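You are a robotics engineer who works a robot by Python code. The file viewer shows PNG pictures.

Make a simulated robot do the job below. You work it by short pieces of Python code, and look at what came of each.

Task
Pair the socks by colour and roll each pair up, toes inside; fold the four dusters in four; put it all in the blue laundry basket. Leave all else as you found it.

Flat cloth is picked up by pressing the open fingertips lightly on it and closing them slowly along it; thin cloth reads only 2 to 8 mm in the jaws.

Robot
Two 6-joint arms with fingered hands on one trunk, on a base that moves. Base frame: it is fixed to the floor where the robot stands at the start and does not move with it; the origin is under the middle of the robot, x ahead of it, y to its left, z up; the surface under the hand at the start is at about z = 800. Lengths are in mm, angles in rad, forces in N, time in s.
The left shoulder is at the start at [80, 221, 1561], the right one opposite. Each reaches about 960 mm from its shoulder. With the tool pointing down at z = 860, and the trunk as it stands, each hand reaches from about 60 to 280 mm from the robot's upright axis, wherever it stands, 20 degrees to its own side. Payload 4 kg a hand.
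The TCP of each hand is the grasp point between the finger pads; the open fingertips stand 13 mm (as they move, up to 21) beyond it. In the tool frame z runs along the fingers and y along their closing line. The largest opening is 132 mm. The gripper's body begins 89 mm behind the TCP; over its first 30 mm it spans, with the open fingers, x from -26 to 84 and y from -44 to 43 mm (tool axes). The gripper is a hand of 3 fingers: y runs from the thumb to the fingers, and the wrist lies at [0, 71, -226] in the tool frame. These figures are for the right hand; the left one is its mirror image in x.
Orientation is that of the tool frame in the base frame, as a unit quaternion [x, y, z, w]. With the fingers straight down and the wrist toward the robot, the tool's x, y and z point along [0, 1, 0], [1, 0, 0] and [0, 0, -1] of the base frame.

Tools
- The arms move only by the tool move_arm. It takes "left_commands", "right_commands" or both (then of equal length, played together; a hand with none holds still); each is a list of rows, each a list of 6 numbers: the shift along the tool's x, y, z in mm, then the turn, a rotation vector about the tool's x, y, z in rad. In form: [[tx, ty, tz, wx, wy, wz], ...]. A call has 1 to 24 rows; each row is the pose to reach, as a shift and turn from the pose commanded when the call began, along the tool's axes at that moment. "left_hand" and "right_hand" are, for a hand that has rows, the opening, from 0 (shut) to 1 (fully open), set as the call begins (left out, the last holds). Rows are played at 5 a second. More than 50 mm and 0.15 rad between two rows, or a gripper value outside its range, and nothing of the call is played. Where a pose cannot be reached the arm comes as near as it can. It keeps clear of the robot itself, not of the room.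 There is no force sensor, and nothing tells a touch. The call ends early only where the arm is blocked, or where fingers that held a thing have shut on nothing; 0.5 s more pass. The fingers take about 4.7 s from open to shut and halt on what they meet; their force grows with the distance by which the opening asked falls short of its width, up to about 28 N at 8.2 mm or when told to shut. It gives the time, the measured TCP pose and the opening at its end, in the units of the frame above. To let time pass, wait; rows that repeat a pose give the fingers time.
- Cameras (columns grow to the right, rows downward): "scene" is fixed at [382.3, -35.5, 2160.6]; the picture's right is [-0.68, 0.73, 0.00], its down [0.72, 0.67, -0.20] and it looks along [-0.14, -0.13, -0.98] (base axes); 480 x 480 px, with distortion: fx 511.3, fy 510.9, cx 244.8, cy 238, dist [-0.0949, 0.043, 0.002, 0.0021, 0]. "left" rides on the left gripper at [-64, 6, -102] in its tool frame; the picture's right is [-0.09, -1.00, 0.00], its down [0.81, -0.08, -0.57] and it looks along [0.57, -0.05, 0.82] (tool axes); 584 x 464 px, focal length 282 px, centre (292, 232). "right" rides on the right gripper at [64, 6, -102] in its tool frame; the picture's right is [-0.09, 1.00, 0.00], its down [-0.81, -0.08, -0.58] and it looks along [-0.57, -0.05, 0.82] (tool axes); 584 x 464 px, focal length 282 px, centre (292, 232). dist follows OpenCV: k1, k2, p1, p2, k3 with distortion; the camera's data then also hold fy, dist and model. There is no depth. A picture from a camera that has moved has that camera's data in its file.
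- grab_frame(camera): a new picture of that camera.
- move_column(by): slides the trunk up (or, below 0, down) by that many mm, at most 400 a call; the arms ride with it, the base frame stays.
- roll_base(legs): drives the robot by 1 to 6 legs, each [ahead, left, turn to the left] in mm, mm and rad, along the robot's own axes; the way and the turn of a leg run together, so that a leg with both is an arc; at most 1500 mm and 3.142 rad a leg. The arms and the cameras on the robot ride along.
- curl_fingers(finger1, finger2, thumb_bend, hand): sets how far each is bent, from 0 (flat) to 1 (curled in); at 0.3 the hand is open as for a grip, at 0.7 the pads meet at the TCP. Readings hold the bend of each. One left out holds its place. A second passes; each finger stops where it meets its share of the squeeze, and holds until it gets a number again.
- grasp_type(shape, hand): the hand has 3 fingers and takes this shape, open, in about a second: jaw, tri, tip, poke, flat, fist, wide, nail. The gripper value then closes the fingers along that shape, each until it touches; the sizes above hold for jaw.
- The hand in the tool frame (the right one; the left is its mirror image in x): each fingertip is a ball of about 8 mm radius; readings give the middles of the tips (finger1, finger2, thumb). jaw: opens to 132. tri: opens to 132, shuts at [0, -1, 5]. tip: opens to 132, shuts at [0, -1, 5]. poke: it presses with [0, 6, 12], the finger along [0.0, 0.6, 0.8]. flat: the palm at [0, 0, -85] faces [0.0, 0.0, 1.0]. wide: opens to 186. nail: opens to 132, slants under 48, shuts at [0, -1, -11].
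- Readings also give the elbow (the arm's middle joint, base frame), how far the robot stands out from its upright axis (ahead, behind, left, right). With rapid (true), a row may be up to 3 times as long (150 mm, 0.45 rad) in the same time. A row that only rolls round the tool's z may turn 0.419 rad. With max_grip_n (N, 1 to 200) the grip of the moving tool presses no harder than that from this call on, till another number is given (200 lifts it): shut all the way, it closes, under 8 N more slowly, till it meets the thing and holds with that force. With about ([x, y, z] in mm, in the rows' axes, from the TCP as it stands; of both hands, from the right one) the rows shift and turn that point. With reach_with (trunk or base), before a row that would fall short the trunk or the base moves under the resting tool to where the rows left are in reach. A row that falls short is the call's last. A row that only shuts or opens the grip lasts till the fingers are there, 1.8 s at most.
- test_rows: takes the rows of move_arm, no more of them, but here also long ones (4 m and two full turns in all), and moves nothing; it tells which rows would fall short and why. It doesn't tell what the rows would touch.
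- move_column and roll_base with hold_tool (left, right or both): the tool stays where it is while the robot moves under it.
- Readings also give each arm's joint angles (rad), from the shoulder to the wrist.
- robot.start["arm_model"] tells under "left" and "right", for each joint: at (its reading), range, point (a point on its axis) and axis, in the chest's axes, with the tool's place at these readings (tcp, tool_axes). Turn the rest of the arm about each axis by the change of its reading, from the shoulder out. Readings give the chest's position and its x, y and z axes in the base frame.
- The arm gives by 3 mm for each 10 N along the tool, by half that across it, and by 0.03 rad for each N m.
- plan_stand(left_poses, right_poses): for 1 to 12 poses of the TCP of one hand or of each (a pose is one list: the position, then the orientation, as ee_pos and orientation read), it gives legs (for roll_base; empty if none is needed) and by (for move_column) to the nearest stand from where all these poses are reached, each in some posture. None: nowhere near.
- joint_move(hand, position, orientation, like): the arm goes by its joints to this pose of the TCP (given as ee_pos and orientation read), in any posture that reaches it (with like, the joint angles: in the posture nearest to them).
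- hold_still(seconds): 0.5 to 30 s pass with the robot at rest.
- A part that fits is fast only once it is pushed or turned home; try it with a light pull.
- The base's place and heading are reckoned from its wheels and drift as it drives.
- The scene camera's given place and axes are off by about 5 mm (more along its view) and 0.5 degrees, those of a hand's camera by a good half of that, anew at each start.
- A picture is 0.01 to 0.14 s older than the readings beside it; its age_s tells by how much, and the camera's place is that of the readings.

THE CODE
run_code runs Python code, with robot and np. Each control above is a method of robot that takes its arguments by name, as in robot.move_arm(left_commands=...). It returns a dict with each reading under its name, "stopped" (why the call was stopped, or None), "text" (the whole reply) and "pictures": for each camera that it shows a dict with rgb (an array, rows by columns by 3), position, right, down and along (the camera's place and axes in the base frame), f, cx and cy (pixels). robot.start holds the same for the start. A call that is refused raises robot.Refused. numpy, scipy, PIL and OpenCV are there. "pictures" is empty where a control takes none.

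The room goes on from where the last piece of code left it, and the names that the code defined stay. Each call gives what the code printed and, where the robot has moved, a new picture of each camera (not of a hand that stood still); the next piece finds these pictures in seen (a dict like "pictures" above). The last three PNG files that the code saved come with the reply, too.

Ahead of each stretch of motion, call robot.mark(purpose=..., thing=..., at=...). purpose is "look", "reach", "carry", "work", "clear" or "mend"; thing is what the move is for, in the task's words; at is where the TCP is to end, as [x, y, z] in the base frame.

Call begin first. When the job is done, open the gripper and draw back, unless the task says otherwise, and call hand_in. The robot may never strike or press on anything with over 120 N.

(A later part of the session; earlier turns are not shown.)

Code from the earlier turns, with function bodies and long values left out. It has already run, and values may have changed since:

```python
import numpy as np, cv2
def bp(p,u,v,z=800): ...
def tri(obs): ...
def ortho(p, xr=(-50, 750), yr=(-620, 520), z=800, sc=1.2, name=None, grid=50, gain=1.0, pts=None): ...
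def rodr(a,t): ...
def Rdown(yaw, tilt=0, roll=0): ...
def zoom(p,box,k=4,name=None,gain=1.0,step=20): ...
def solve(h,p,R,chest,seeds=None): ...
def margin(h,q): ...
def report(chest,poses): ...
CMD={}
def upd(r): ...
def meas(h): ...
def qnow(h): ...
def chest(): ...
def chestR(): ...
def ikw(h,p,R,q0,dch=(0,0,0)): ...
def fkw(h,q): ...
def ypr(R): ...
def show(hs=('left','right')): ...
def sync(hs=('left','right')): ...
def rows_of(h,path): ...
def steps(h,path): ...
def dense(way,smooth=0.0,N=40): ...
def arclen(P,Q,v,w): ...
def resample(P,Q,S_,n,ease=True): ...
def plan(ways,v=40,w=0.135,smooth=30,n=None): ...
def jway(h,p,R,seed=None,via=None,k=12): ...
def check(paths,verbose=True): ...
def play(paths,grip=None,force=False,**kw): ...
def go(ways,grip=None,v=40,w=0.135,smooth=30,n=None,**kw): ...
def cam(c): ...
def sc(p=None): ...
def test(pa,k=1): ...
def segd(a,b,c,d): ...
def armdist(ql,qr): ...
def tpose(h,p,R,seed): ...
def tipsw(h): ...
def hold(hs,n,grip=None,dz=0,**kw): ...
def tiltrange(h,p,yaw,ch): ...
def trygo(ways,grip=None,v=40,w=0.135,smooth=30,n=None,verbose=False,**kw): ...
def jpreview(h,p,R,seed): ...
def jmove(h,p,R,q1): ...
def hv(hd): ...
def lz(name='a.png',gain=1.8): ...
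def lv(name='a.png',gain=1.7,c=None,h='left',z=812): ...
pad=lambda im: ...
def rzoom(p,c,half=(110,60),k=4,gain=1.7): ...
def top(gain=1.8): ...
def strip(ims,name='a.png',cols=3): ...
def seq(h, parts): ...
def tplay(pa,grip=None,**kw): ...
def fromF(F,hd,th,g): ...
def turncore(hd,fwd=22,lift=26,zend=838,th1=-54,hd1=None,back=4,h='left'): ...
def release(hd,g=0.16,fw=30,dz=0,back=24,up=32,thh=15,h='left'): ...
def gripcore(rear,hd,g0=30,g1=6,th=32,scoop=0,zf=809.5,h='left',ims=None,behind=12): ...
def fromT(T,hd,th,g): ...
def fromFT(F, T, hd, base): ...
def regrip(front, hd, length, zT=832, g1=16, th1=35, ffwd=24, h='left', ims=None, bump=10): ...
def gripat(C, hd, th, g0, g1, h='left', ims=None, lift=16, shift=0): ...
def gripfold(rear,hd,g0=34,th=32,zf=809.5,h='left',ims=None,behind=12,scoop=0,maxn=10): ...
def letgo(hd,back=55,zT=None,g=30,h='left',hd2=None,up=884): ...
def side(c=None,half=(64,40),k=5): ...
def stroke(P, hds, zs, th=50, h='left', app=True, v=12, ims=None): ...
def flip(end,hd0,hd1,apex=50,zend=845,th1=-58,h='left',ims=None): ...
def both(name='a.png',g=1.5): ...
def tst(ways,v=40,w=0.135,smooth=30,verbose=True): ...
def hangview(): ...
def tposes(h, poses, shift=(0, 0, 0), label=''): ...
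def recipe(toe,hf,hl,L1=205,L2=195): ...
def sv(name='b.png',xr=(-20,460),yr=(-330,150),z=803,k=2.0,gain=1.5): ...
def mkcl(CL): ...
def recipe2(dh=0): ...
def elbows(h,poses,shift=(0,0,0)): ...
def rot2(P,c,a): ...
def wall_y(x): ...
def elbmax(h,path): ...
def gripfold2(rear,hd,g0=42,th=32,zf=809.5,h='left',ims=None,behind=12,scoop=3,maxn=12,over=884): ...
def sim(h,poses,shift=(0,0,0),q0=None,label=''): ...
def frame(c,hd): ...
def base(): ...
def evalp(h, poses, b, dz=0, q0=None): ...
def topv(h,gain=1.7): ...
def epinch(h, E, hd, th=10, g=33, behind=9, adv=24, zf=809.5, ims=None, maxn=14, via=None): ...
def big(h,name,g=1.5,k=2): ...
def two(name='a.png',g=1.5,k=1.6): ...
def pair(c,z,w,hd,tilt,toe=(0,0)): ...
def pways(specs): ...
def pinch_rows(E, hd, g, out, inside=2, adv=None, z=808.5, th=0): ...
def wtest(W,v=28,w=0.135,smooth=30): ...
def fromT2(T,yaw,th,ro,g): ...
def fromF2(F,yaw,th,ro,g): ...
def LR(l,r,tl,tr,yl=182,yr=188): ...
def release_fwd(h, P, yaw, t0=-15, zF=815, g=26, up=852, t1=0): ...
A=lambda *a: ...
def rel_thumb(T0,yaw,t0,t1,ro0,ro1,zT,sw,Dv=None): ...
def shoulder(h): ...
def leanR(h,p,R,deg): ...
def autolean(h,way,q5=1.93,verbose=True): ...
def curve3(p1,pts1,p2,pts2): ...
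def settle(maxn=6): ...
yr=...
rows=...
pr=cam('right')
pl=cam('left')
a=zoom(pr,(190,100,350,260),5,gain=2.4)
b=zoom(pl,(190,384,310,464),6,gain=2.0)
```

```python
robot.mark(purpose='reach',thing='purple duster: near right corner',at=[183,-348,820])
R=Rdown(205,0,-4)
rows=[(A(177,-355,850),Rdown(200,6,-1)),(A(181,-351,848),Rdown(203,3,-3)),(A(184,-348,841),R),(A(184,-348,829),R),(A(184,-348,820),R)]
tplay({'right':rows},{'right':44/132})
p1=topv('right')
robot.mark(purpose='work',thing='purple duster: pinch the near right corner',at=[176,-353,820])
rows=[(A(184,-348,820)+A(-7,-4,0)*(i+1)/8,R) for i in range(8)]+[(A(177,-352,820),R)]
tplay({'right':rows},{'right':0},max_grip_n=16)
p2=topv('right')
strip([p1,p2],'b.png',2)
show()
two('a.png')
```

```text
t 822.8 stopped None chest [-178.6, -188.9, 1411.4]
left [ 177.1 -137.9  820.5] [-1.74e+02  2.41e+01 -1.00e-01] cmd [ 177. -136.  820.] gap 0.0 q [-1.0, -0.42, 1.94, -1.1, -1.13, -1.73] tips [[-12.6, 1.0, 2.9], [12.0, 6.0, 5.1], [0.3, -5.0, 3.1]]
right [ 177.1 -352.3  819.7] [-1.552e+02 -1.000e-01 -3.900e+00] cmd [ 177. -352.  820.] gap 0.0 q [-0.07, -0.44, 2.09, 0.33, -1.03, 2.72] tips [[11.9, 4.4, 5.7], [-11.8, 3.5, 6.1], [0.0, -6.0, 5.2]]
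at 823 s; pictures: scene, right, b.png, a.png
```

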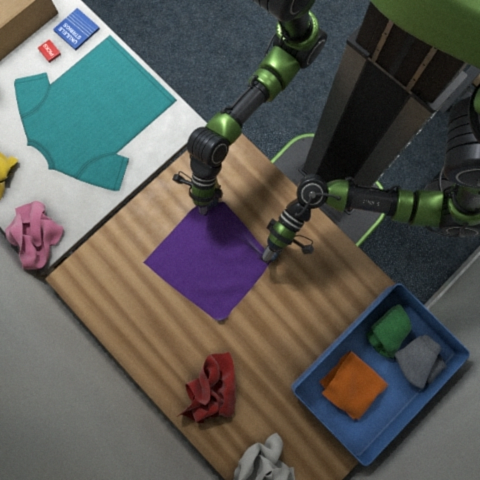

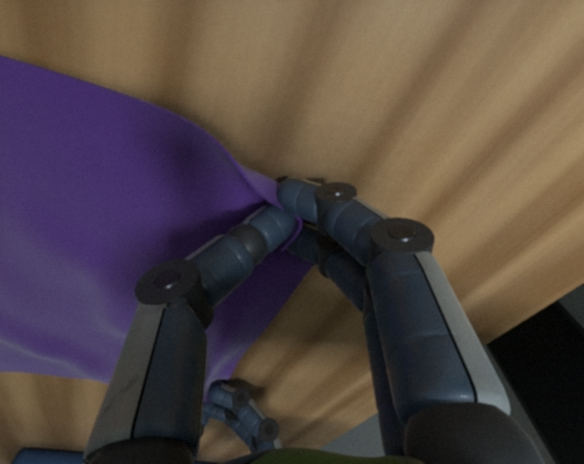

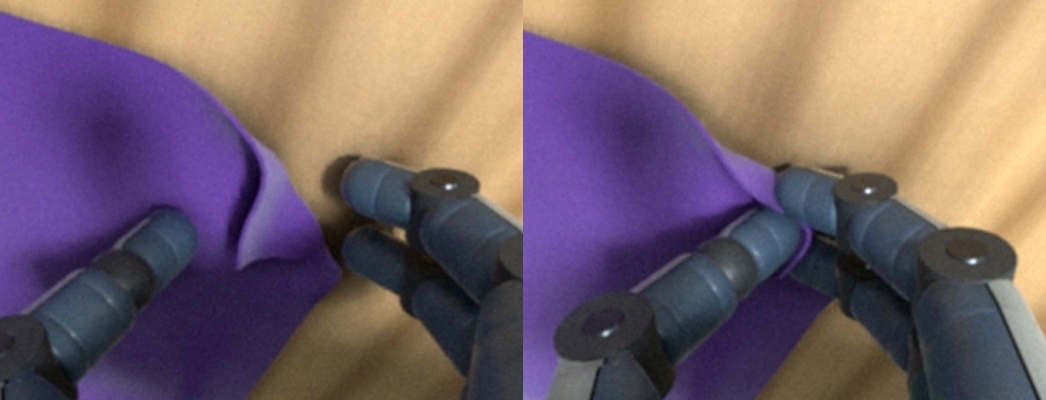

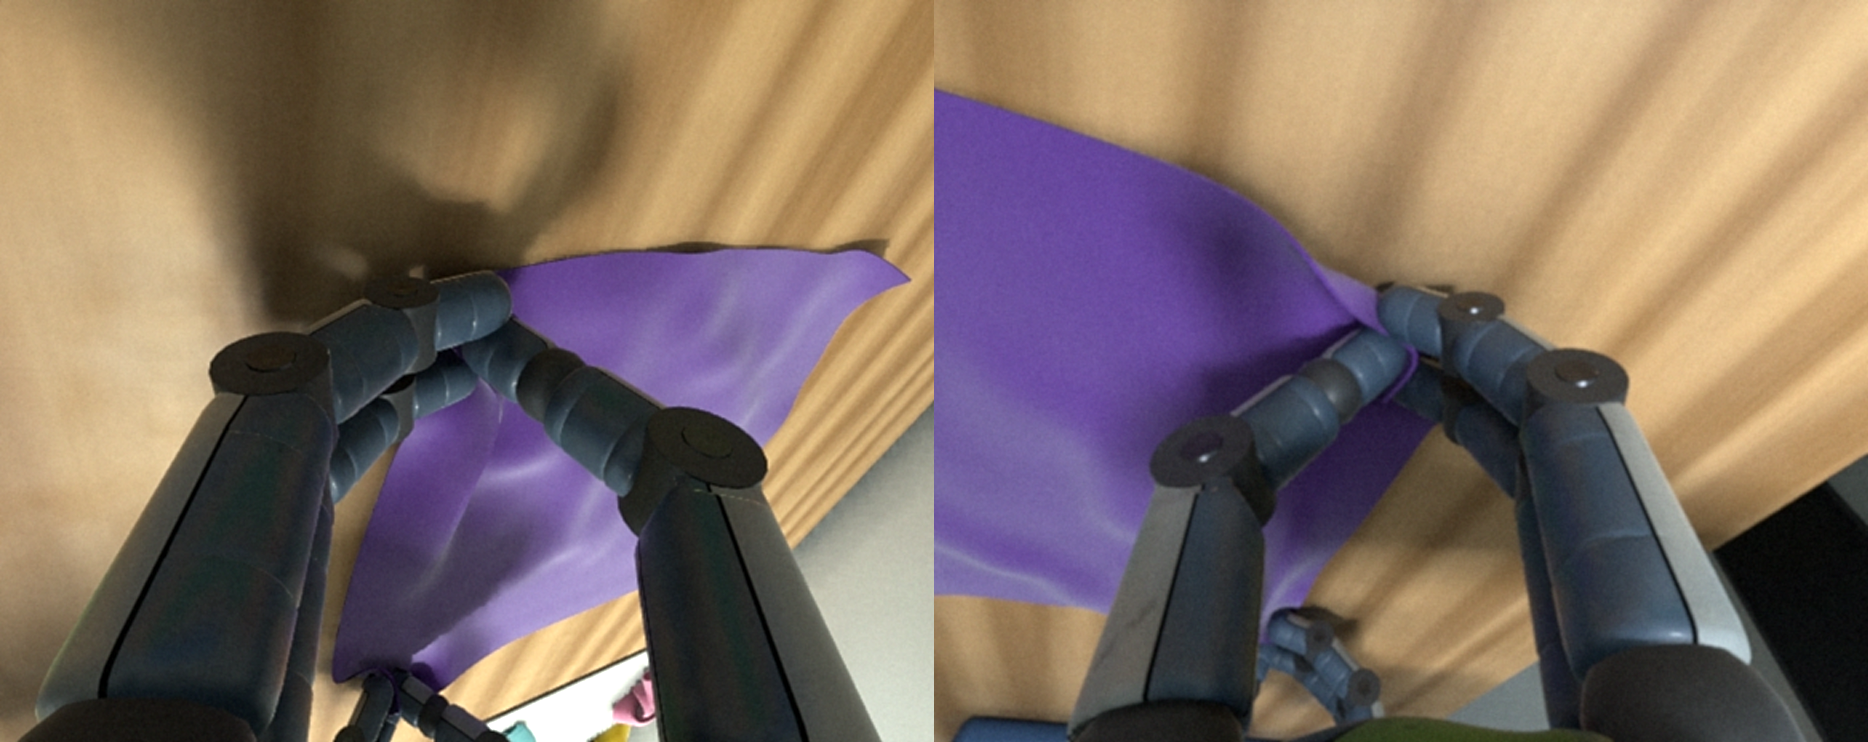

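```python
WL=[(A(186,-138,848),Rdown(186,20)),(A(215,-136,878),Rdown(186,14)),(A(272,-133,897),Rdown(186,0)),(A(335,-130,876),Rdown(186,-18)),(A(362,-128,843),Rdown(186,-26))]
WR=[(A(186,-357,850),Rdown(203,4,-6)),(A(222,-357,888),Rdown(201,5,-10)),(A(290,-355,913),Rdown(201,-3,-10)),(A(368,-352,884),Rdown(201,-18,-8)),(A(399,-350,843),Rdown(201,-26,-6))]
W={'left':WL,'right':WR}
if wtest(W,v=24):
    robot.mark(purpose='work',thing='purple duster: first fold',at=[362,-128,843])
    trygo(W,v=24)
    show();two('a.png')
    sv('b.png',xr=(100,560),yr=(-480,-20),k=2.0)
```

```text
left n 13 err 0.0@4 margin 0.27 dq 0.15 step 20 0.093 zmin 831 wrist xmax 397 ymax -124 zmin 1013 qend [-0.3, 0.39, 1.28, -0.1, -1.45, -2.73]
right n 13 err 0.0@11 margin 0.08 dq 0.18 step 24 0.077 zmin 833 wrist xmax 440 ymax -359 zmin 1056 qend [-0.1, 0.46, 1.16, 0.15, -1.41, 2.92]
    ['every row is in reach'] (221, array([-167.,  127., 1052.]))
t 826.1 stopped None chest [-175.4, -189.2, 1411.4]
left [ 362.7 -129.5  843.5] [-173.8  -25.9   -0.2] cmd [ 362. -128.  843.] gap 0.0 q [-0.3, 0.38, 1.31, -0.1, -1.46, -2.73] tips [[-12.6, 1.0, 2.9], [12.0, 6.0, 5.1], [0.3, -5.0, 3.1]]
right [ 399.2 -350.3  843. ] [-158.9  -26.1   -6.2] cmd [ 399. -350.  843.] gap 0.0 q [-0.1, 0.45, 1.2, 0.15, -1.43, 2.92] tips [[11.9, 3.7, 5.6], [-11.4, 1.1, 6.0], [0.0, -6.0, 5.2]]
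at 826 s; pictures: scene, right, left, a.png, b.png
```

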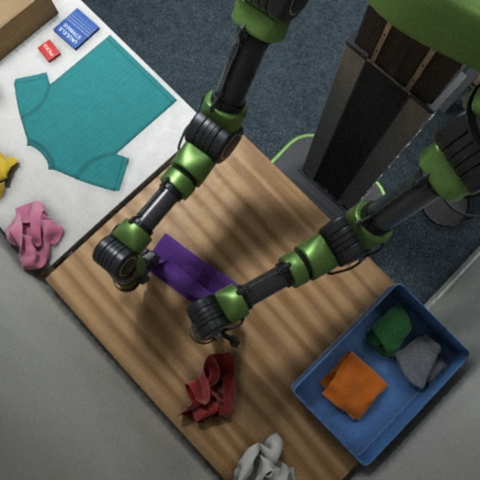

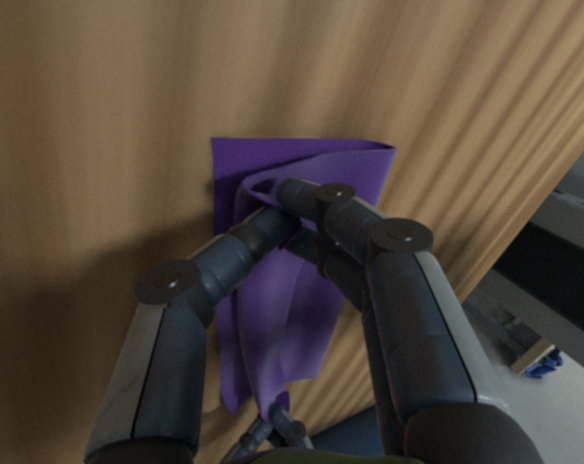

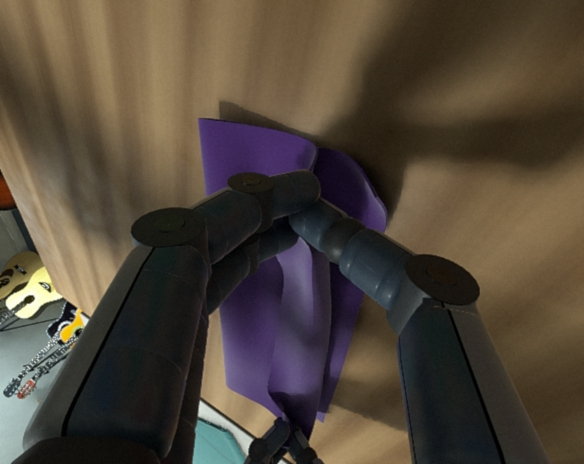

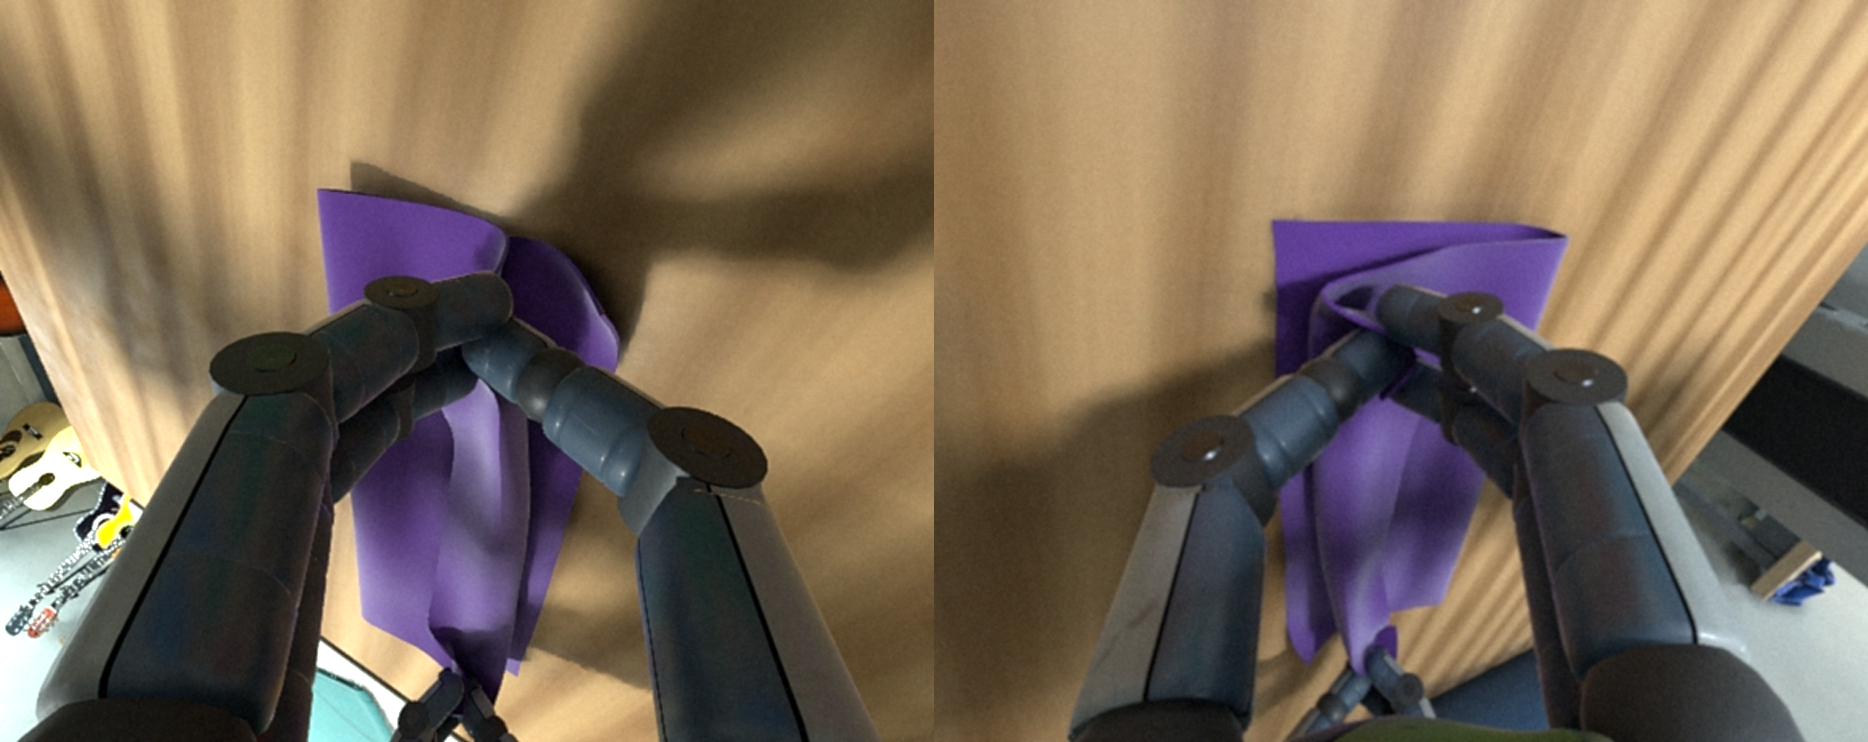

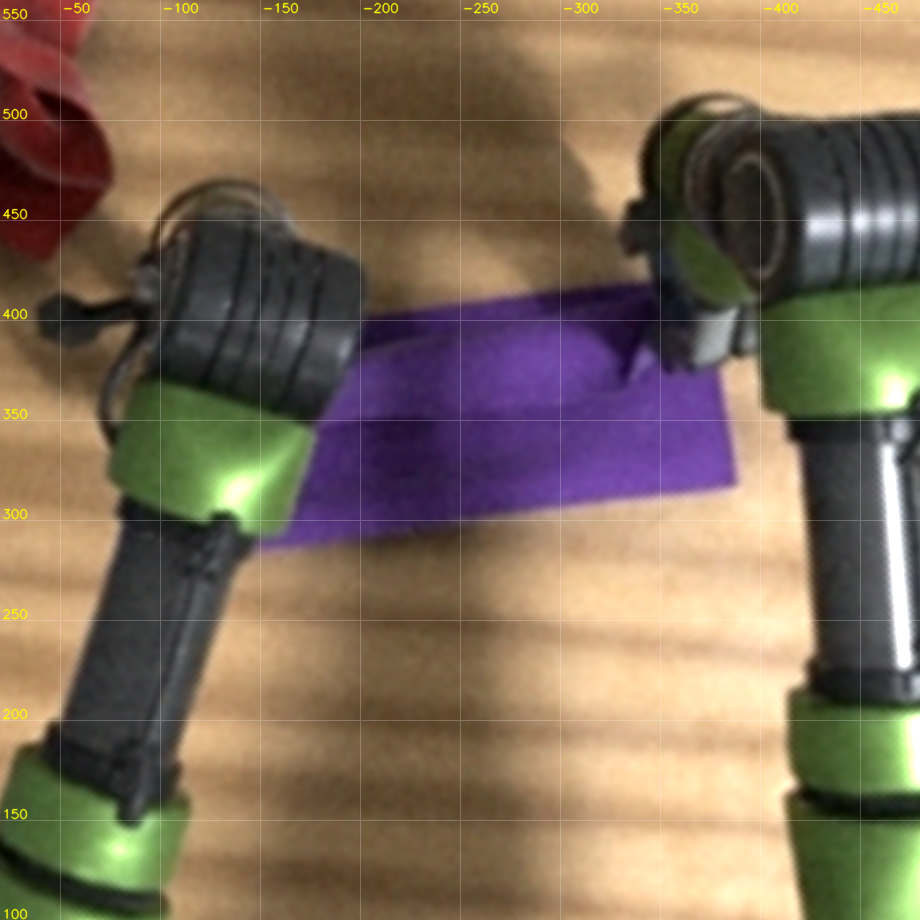

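```python
WL=[(A(322,-130,885),Rdown(186,-14)),(A(276,-133,900),Rdown(186,0)),(A(232,-135,880),Rdown(186,4)),(A(268,-133,870),Rdown(186,-14)),(A(312,-131,853),Rdown(186,-26)),(A(338,-129,834),Rdown(186,-30)),(A(352,-128,825),Rdown(186,-28))]
WR=[(A(352,-353,895),Rdown(201,-14,-8)),(A(300,-356,913),Rdown(201,-2,-10)),(A(250,-358,890),Rdown(201,0,-10)),(A(294,-356,878),Rdown(201,-14,-10)),(A(345,-354,856),Rdown(201,-26,-8)),(A(374,-352,835),Rdown(201,-30,-6)),(A(389,-351,825),Rdown(201,-28,-6))]
W={'left':WL,'right':WR}
if wtest(W,v=22,smooth=16):
    robot.mark(purpose='mend',thing='purple duster: first fold, set the crease in the middle',at=[352,-128,825])
    trygo(W,v=22,smooth=16)
    show();two('a.png')
    sv('b.png',xr=(100,560),yr=(-480,-20),k=2.0)
```

```text
left n 16 err 0.1@15 margin 0.28 dq 0.15 step 20 0.121 zmin 825 wrist xmax 395 ymax -123 zmin 1058 qend [-0.3, 0.38, 1.24, -0.09, -1.43, -2.73]
right n 16 err 0.2@15 margin 0.06 dq 0.17 step 22 0.117 zmin 825 wrist xmax 437 ymax -357 zmin 1056 qend [-0.1, 0.45, 1.13, 0.14, -1.4, 2.92]
    ['every row is in reach'] (294, array([-125.,   52., 1036.]))
t 829.9 stopped None chest [-175.3, -189.3, 1411.4]
left [ 352.7 -129.7  825.6] [-1.738e+02 -2.820e+01 -1.000e-01] cmd [ 352. -128.  825.] gap 0.0 q [-0.3, 0.38, 1.26, -0.08, -1.44, -2.72] tips [[-12.6, 1.0, 2.9], [12.0, 6.0, 5.1], [0.7, -4.4, 3.0]]
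right [ 389.5 -352.2  824.7] [-159.2  -28.4   -5.9] cmd [ 389. -351.  825.] gap 0.0 q [-0.1, 0.45, 1.14, 0.13, -1.41, 2.92] tips [[11.9, 3.7, 5.6], [-11.4, 1.1, 6.0], [0.0, -6.0, 5.2]]
at 830 s; pictures: scene, right, left, a.png, b.png
```

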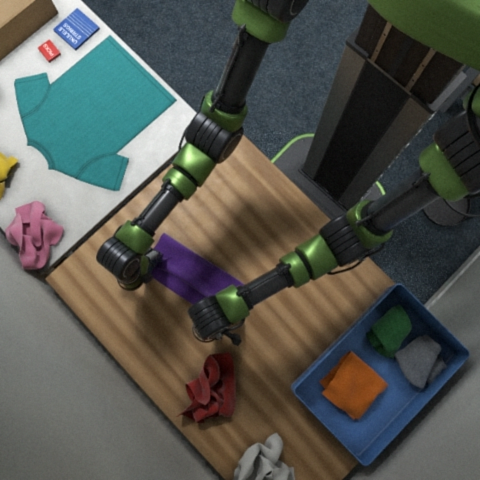

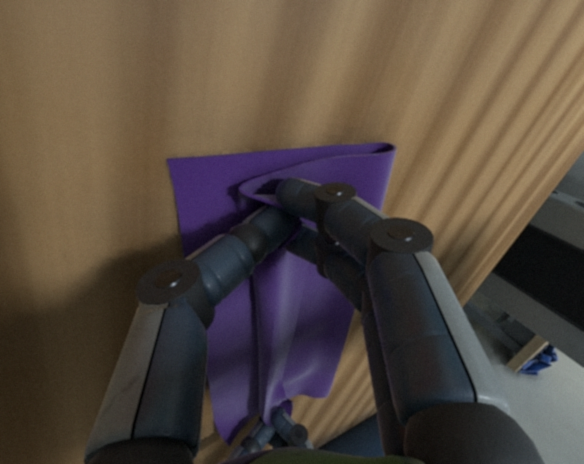

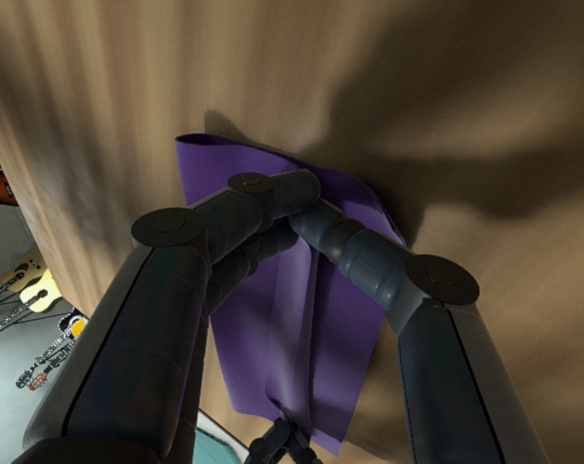

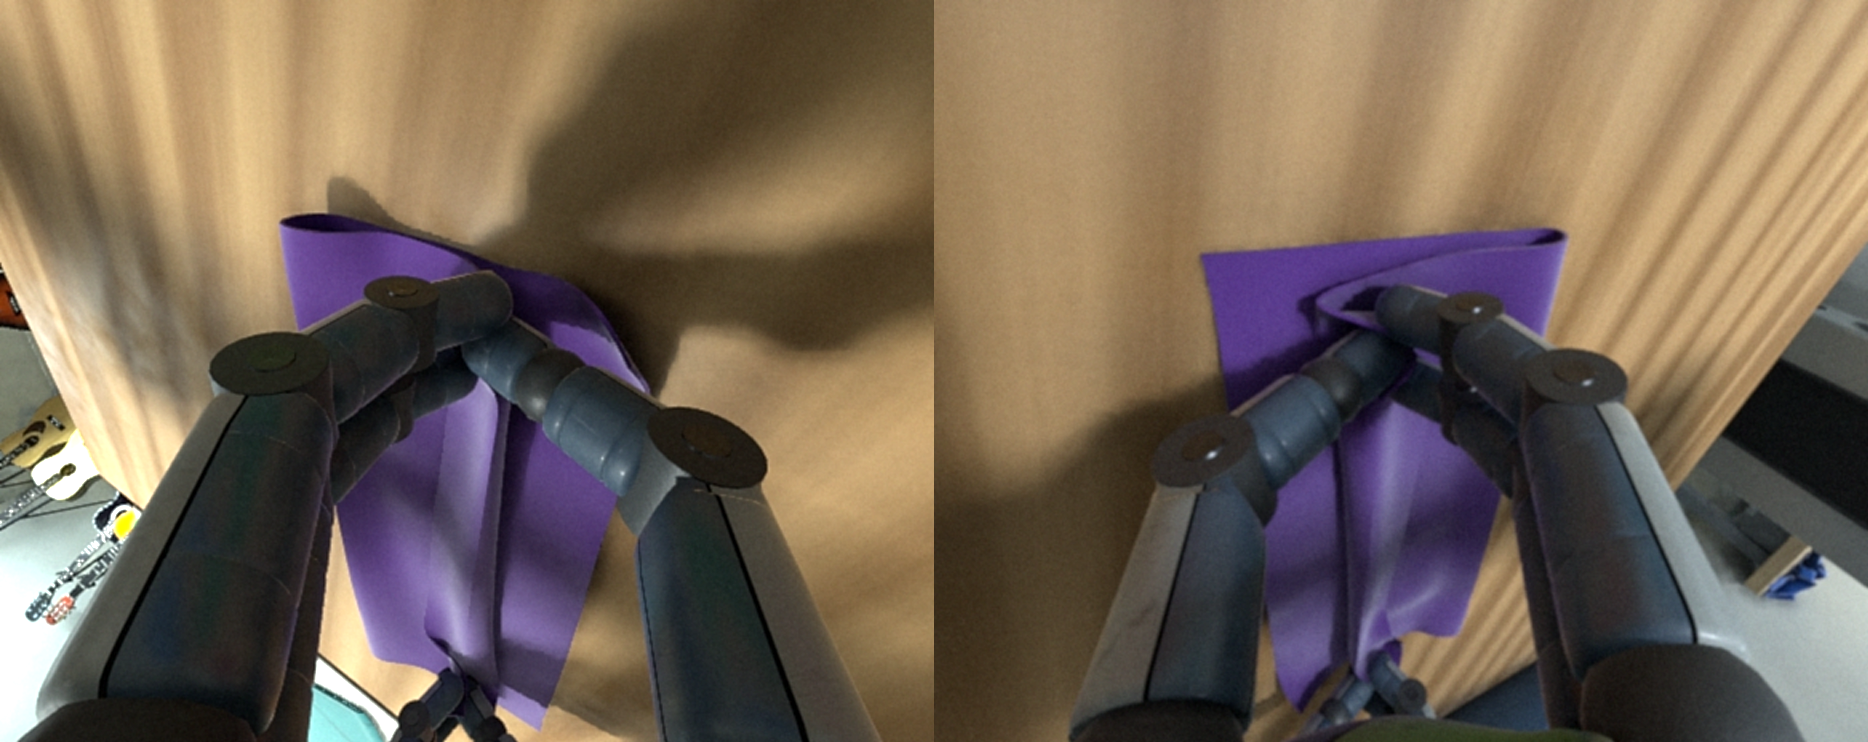

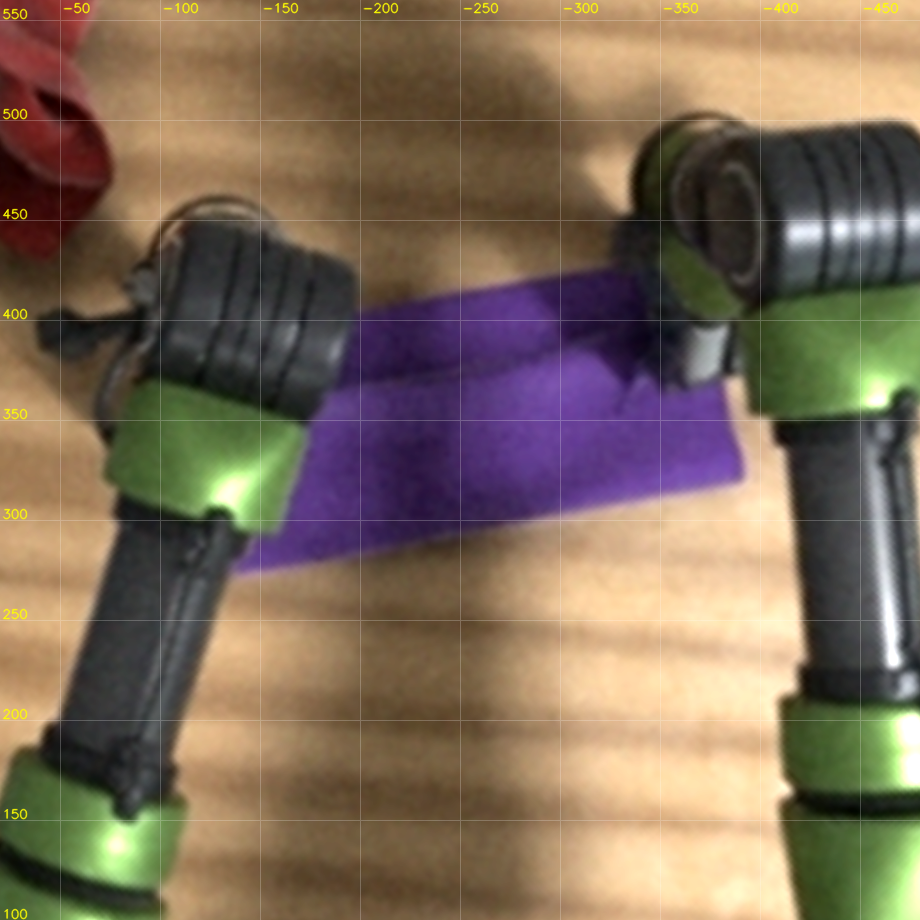

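```python
pr=cam('right');pl=cam('left')
for nm,u,v,z in [('far R',168,159,802),('spine R',395,148,808),('top edge mid',320,160,806),('belly R',240,188,815)]: print(nm,np.round(bp(pr,u,v,z)))
for nm,u,v,z in [('spine L',176,139,810),('edge',310,165,803),('edge2',365,183,808),('farL',405,243,820)]: print(nm,np.round(bp(pl,u,v,z)))
a=ortho(pr,xr=(260,470),yr=(-420,-90),z=806,sc=2.6,grid=20,gain=1.9,pts=tipsw('right')+tipsw('left'))
b=ortho(pl,xr=(260,470),yr=(-420,-90),z=806,sc=2.6,grid=20,gain=1.9,pts=tipsw('right')+tipsw('left'))
strip([a,b],'a.png',1)
```

```text
far R [ 435. -369.  802.]
spine R [ 322. -383.  808.]
top edge mid [ 368. -374.  806.]
belly R [ 411. -364.  815.]
spine L [ 269. -127.  810.]
edge [ 345. -115.  803.]
edge2 [ 373. -110.  808.]
farL [ 397. -122.  820.]
at 830 s; pictures: a.png
```

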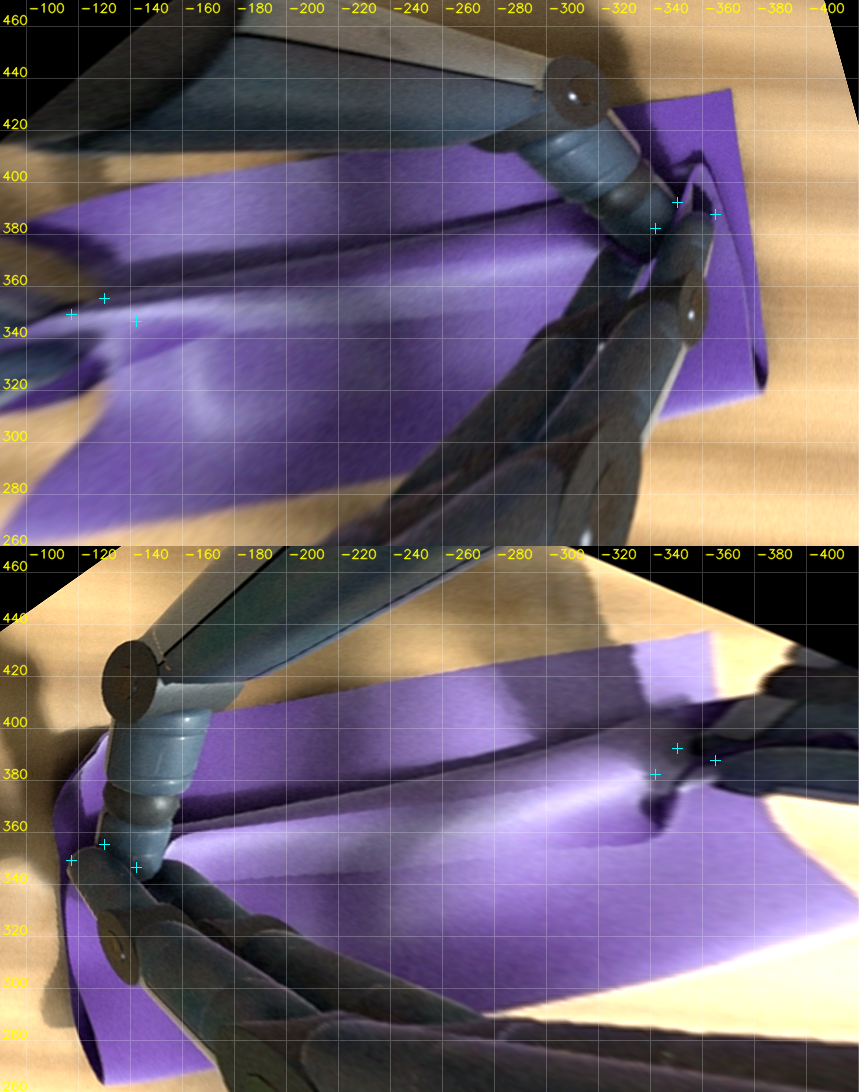

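```python
show()
robot.mark(purpose='work',thing='purple duster: first fold, even the right end',at=[364,-356,828])
trygo({'right':[(A(378,-354,830),Rdown(201,-28,-6)),(A(364,-357,829),Rdown(201,-28,-6))]},v=8,smooth=8)
pr=cam('right');pl=cam('left')
a=ortho(pr,xr=(260,470),yr=(-420,-90),z=806,sc=2.6,grid=20,gain=1.9,pts=tipsw('right')+tipsw('left'))
b=ortho(pl,xr=(260,470),yr=(-420,-90),z=806,sc=2.6,grid=20,gain=1.9,pts=tipsw('right')+tipsw('left'))
strip([a,b],'a.png',1)
```

```text
t 829.9 stopped None chest [-175.3, -189.3, 1411.4]
left [ 352.7 -129.7  825.6] [-1.738e+02 -2.820e+01 -1.000e-01] cmd [ 352. -128.  825.] gap 0.0 q [-0.3, 0.38, 1.26, -0.08, -1.44, -2.72] tips [[-12.6, 1.0, 2.9], [12.0, 6.0, 5.1], [0.7, -4.4, 3.0]]
right [ 389.5 -352.2  824.7] [-159.2  -28.4   -5.9] cmd [ 389. -351.  825.] gap 0.0 q [-0.1, 0.45, 1.14, 0.13, -1.41, 2.92] tips [[11.9, 3.7, 5.6], [-11.4, 1.1, 6.0], [0.0, -6.0, 5.2]]
at 832 s; pictures: scene, right, a.png
```

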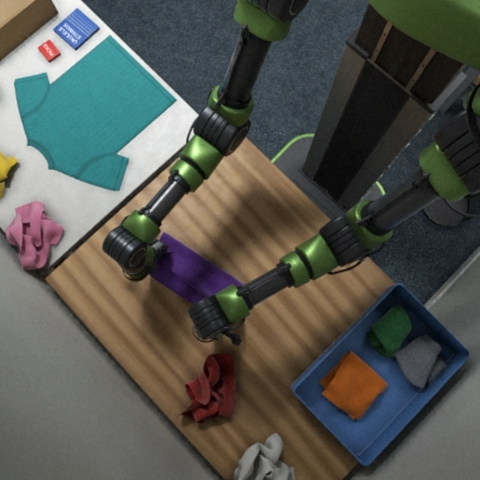

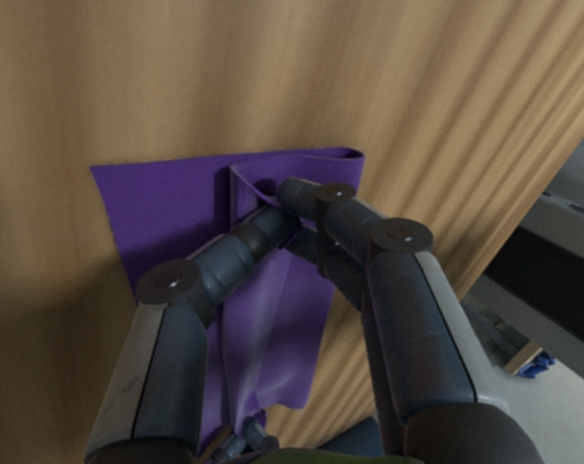

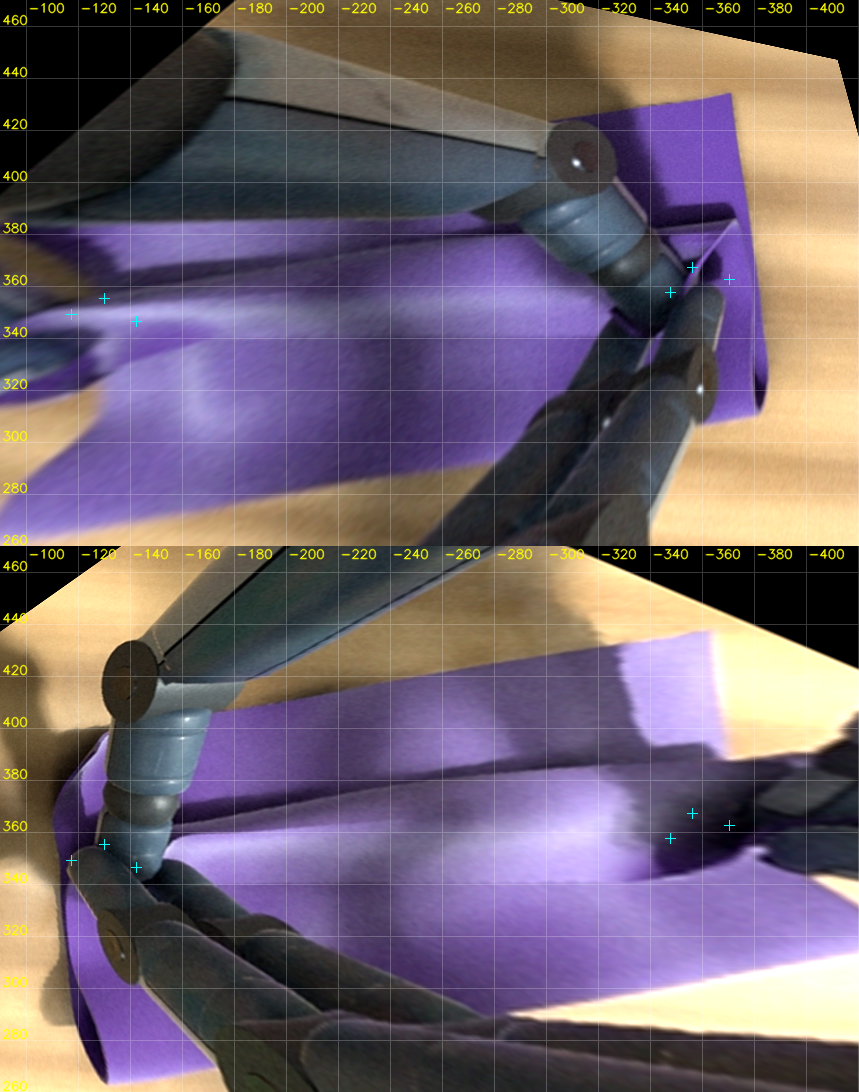

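```python
def rel_fing(h,yaw,t1,ro1,zF,sw,hd):
    P,R=CMD[h];y0,t0,ro0=ypr(R);y0%=360
    F0=P+R@A(0,7,5);H=hv(hd)
    return [fromF2(np.r_[(F0+d*H)[:2],F0[2]+(zF-F0[2])*min(1,k*1.6)+dz],y0+(yaw-y0)*k,t0+(t1-t0)*k,ro0+(ro1-ro0)*k,gg) for d,dz,gg,k in sw]
swR=[(3,0,3,0.15),(9,0,9,0.35),(18,0,15,0.55),(29,0,20,0.75),(41,0,24,0.9),(53,0,24,1),(62,5,24,1),(68,20,24,1),(70,40,24,1)]
swL=[(1,0,3,0.15),(4,0,9,0.35),(10,0,15,0.55),(17,0,20,0.75),(25,0,24,0.9),(33,1,24,1),(40,7,24,1),(44,22,24,1),(45,42,24,1)]
pa={'right':rel_fing('right',201,-4,0,816,swR,2),'left':rel_fing('left',186,-4,0,816,swL,10)}
check(pa)
robot.mark(purpose='clear',thing='purple duster: let go, hem turned out',at=pa['right'][-1][0].tolist())
tplay(pa,{'left':24/132,'right':24/132})
show();two('a.png')
sv('b.png',xr=(100,560),yr=(-480,-20),k=2.0)
```

```text
right n 9 err 0.3@5 margin 0.10 dq 0.08 step 20 0.086 zmin 818 wrist xmax 403 ymax -364 zmin 1050 qend [-0.08, 0.32, 1.43, 0.19, -1.14, 2.83]
left n 9 err 0.3@7 margin 0.29 dq 0.07 step 20 0.084 zmin 818 wrist xmax 384 ymax -125 zmin 1051 qend [-0.33, 0.27, 1.51, -0.27, -1.21, -2.68]
t 834.4 stopped None chest [-175.6, -189.2, 1411.3]
left [ 408.6 -120.1  861.5] [-1.737e+02 -4.100e+00 -1.000e-01] cmd [ 408.  -119.   861.6] gap 24.0 q [-0.33, 0.26, 1.52, -0.28, -1.21, -2.68] tips [[-12.5, 20.3, 5.0], [11.9, 19.9, 4.9], [0.2, -20.9, 3.9]]
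right [ 444.4 -350.3  859.4] [-1.591e+02 -3.800e+00  1.000e-01] cmd [ 444.8 -349.8  859.6] gap 24.2 q [-0.09, 0.3, 1.45, 0.18, -1.15, 2.84] tips [[11.9, 20.4, 4.7], [-11.7, 20.7, 4.9], [-0.1, -21.3, 4.4]]
at 835 s; pictures: scene, right, left, a.png, b.png
```

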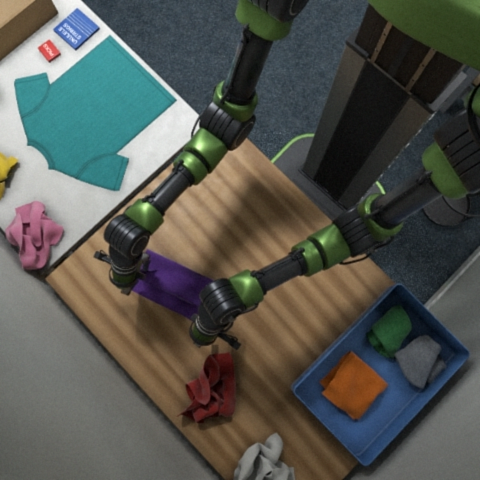

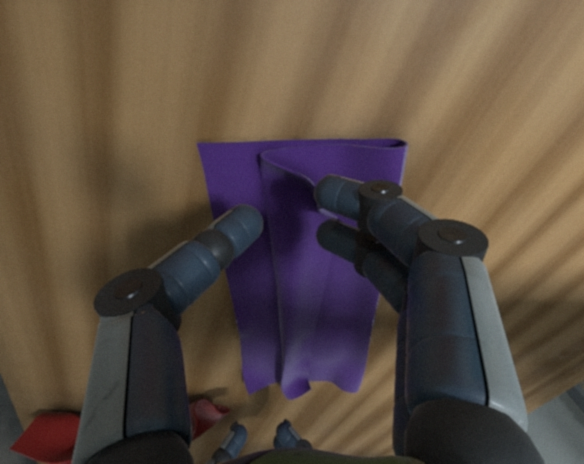

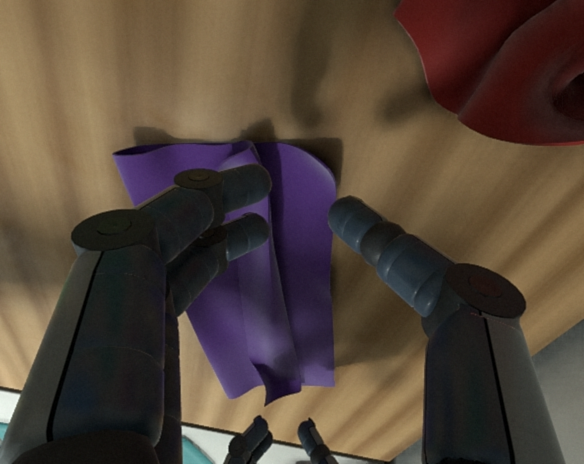

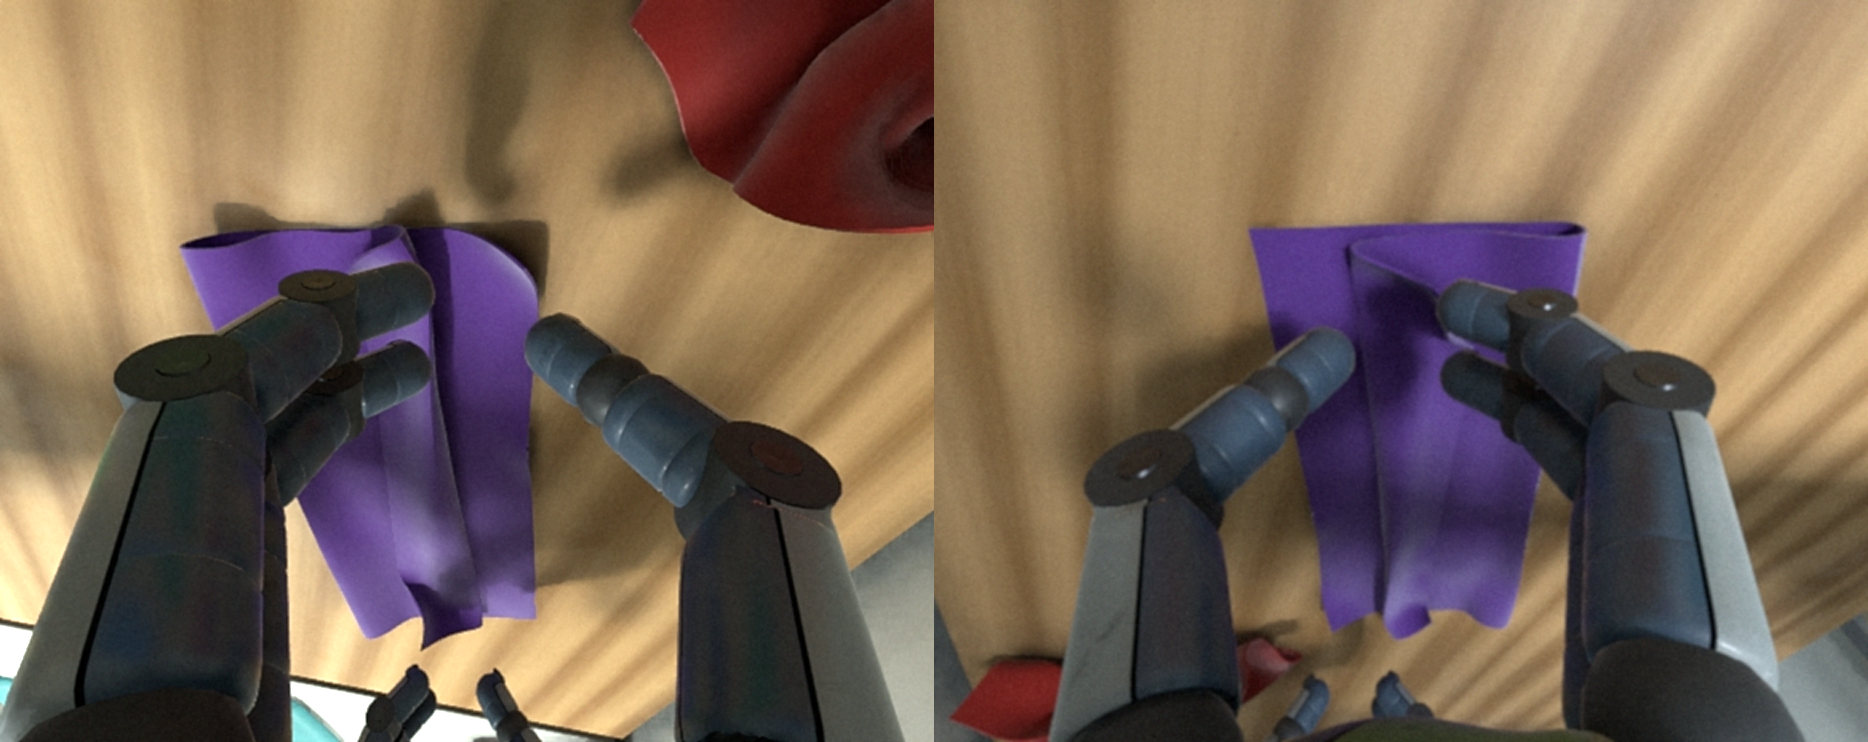

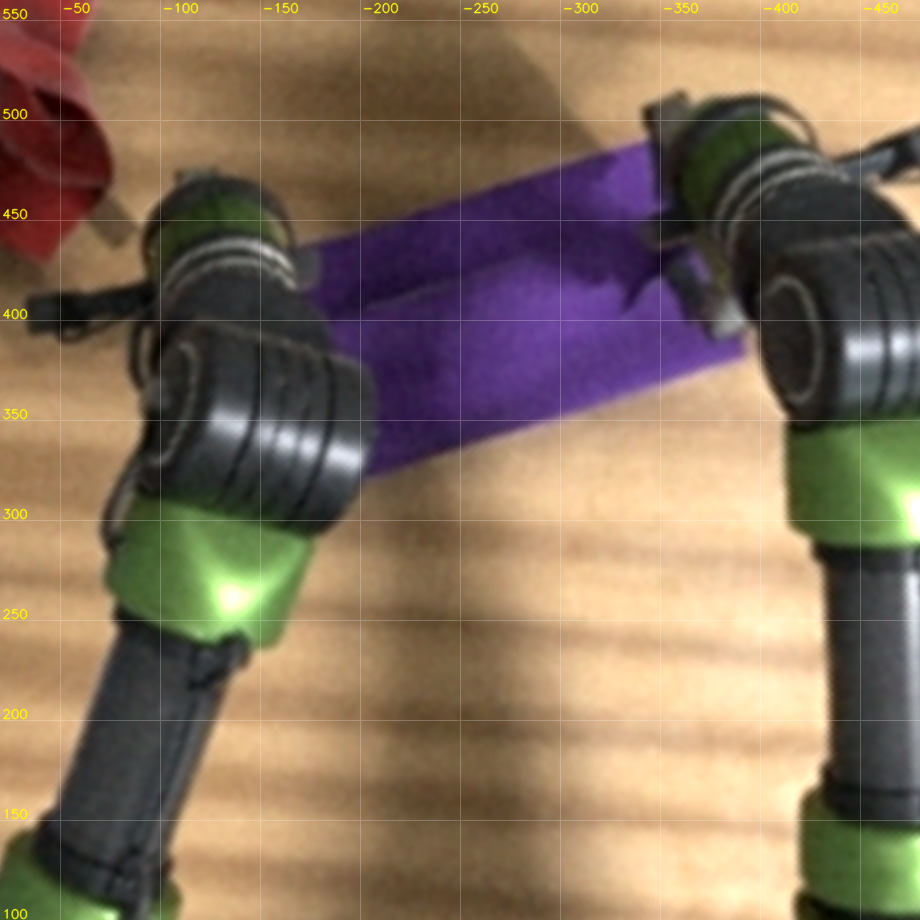

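```python
pr=cam('right');pl=cam('left')
a=ortho(pr,xr=(280,520),yr=(-420,-90),z=808,sc=2.4,grid=20,gain=2.0,pts=tipsw('right')+tipsw('left'))
b=ortho(pl,xr=(280,520),yr=(-420,-90),z=808,sc=2.4,grid=20,gain=2.0,pts=tipsw('right')+tipsw('left'))
c=ortho(sc(),xr=(280,520),yr=(-420,-90),z=808,sc=2.4,grid=20,gain=2.0)
strip([a,b,c],'a.png',2)
strip([zoom(pr,(190,125,420,410),3,gain=2.2),zoom(pl,(105,125,345,410),3,gain=2.2)],'b.png',2)
```

```text
at 835 s; pictures: a.png, b.png
```

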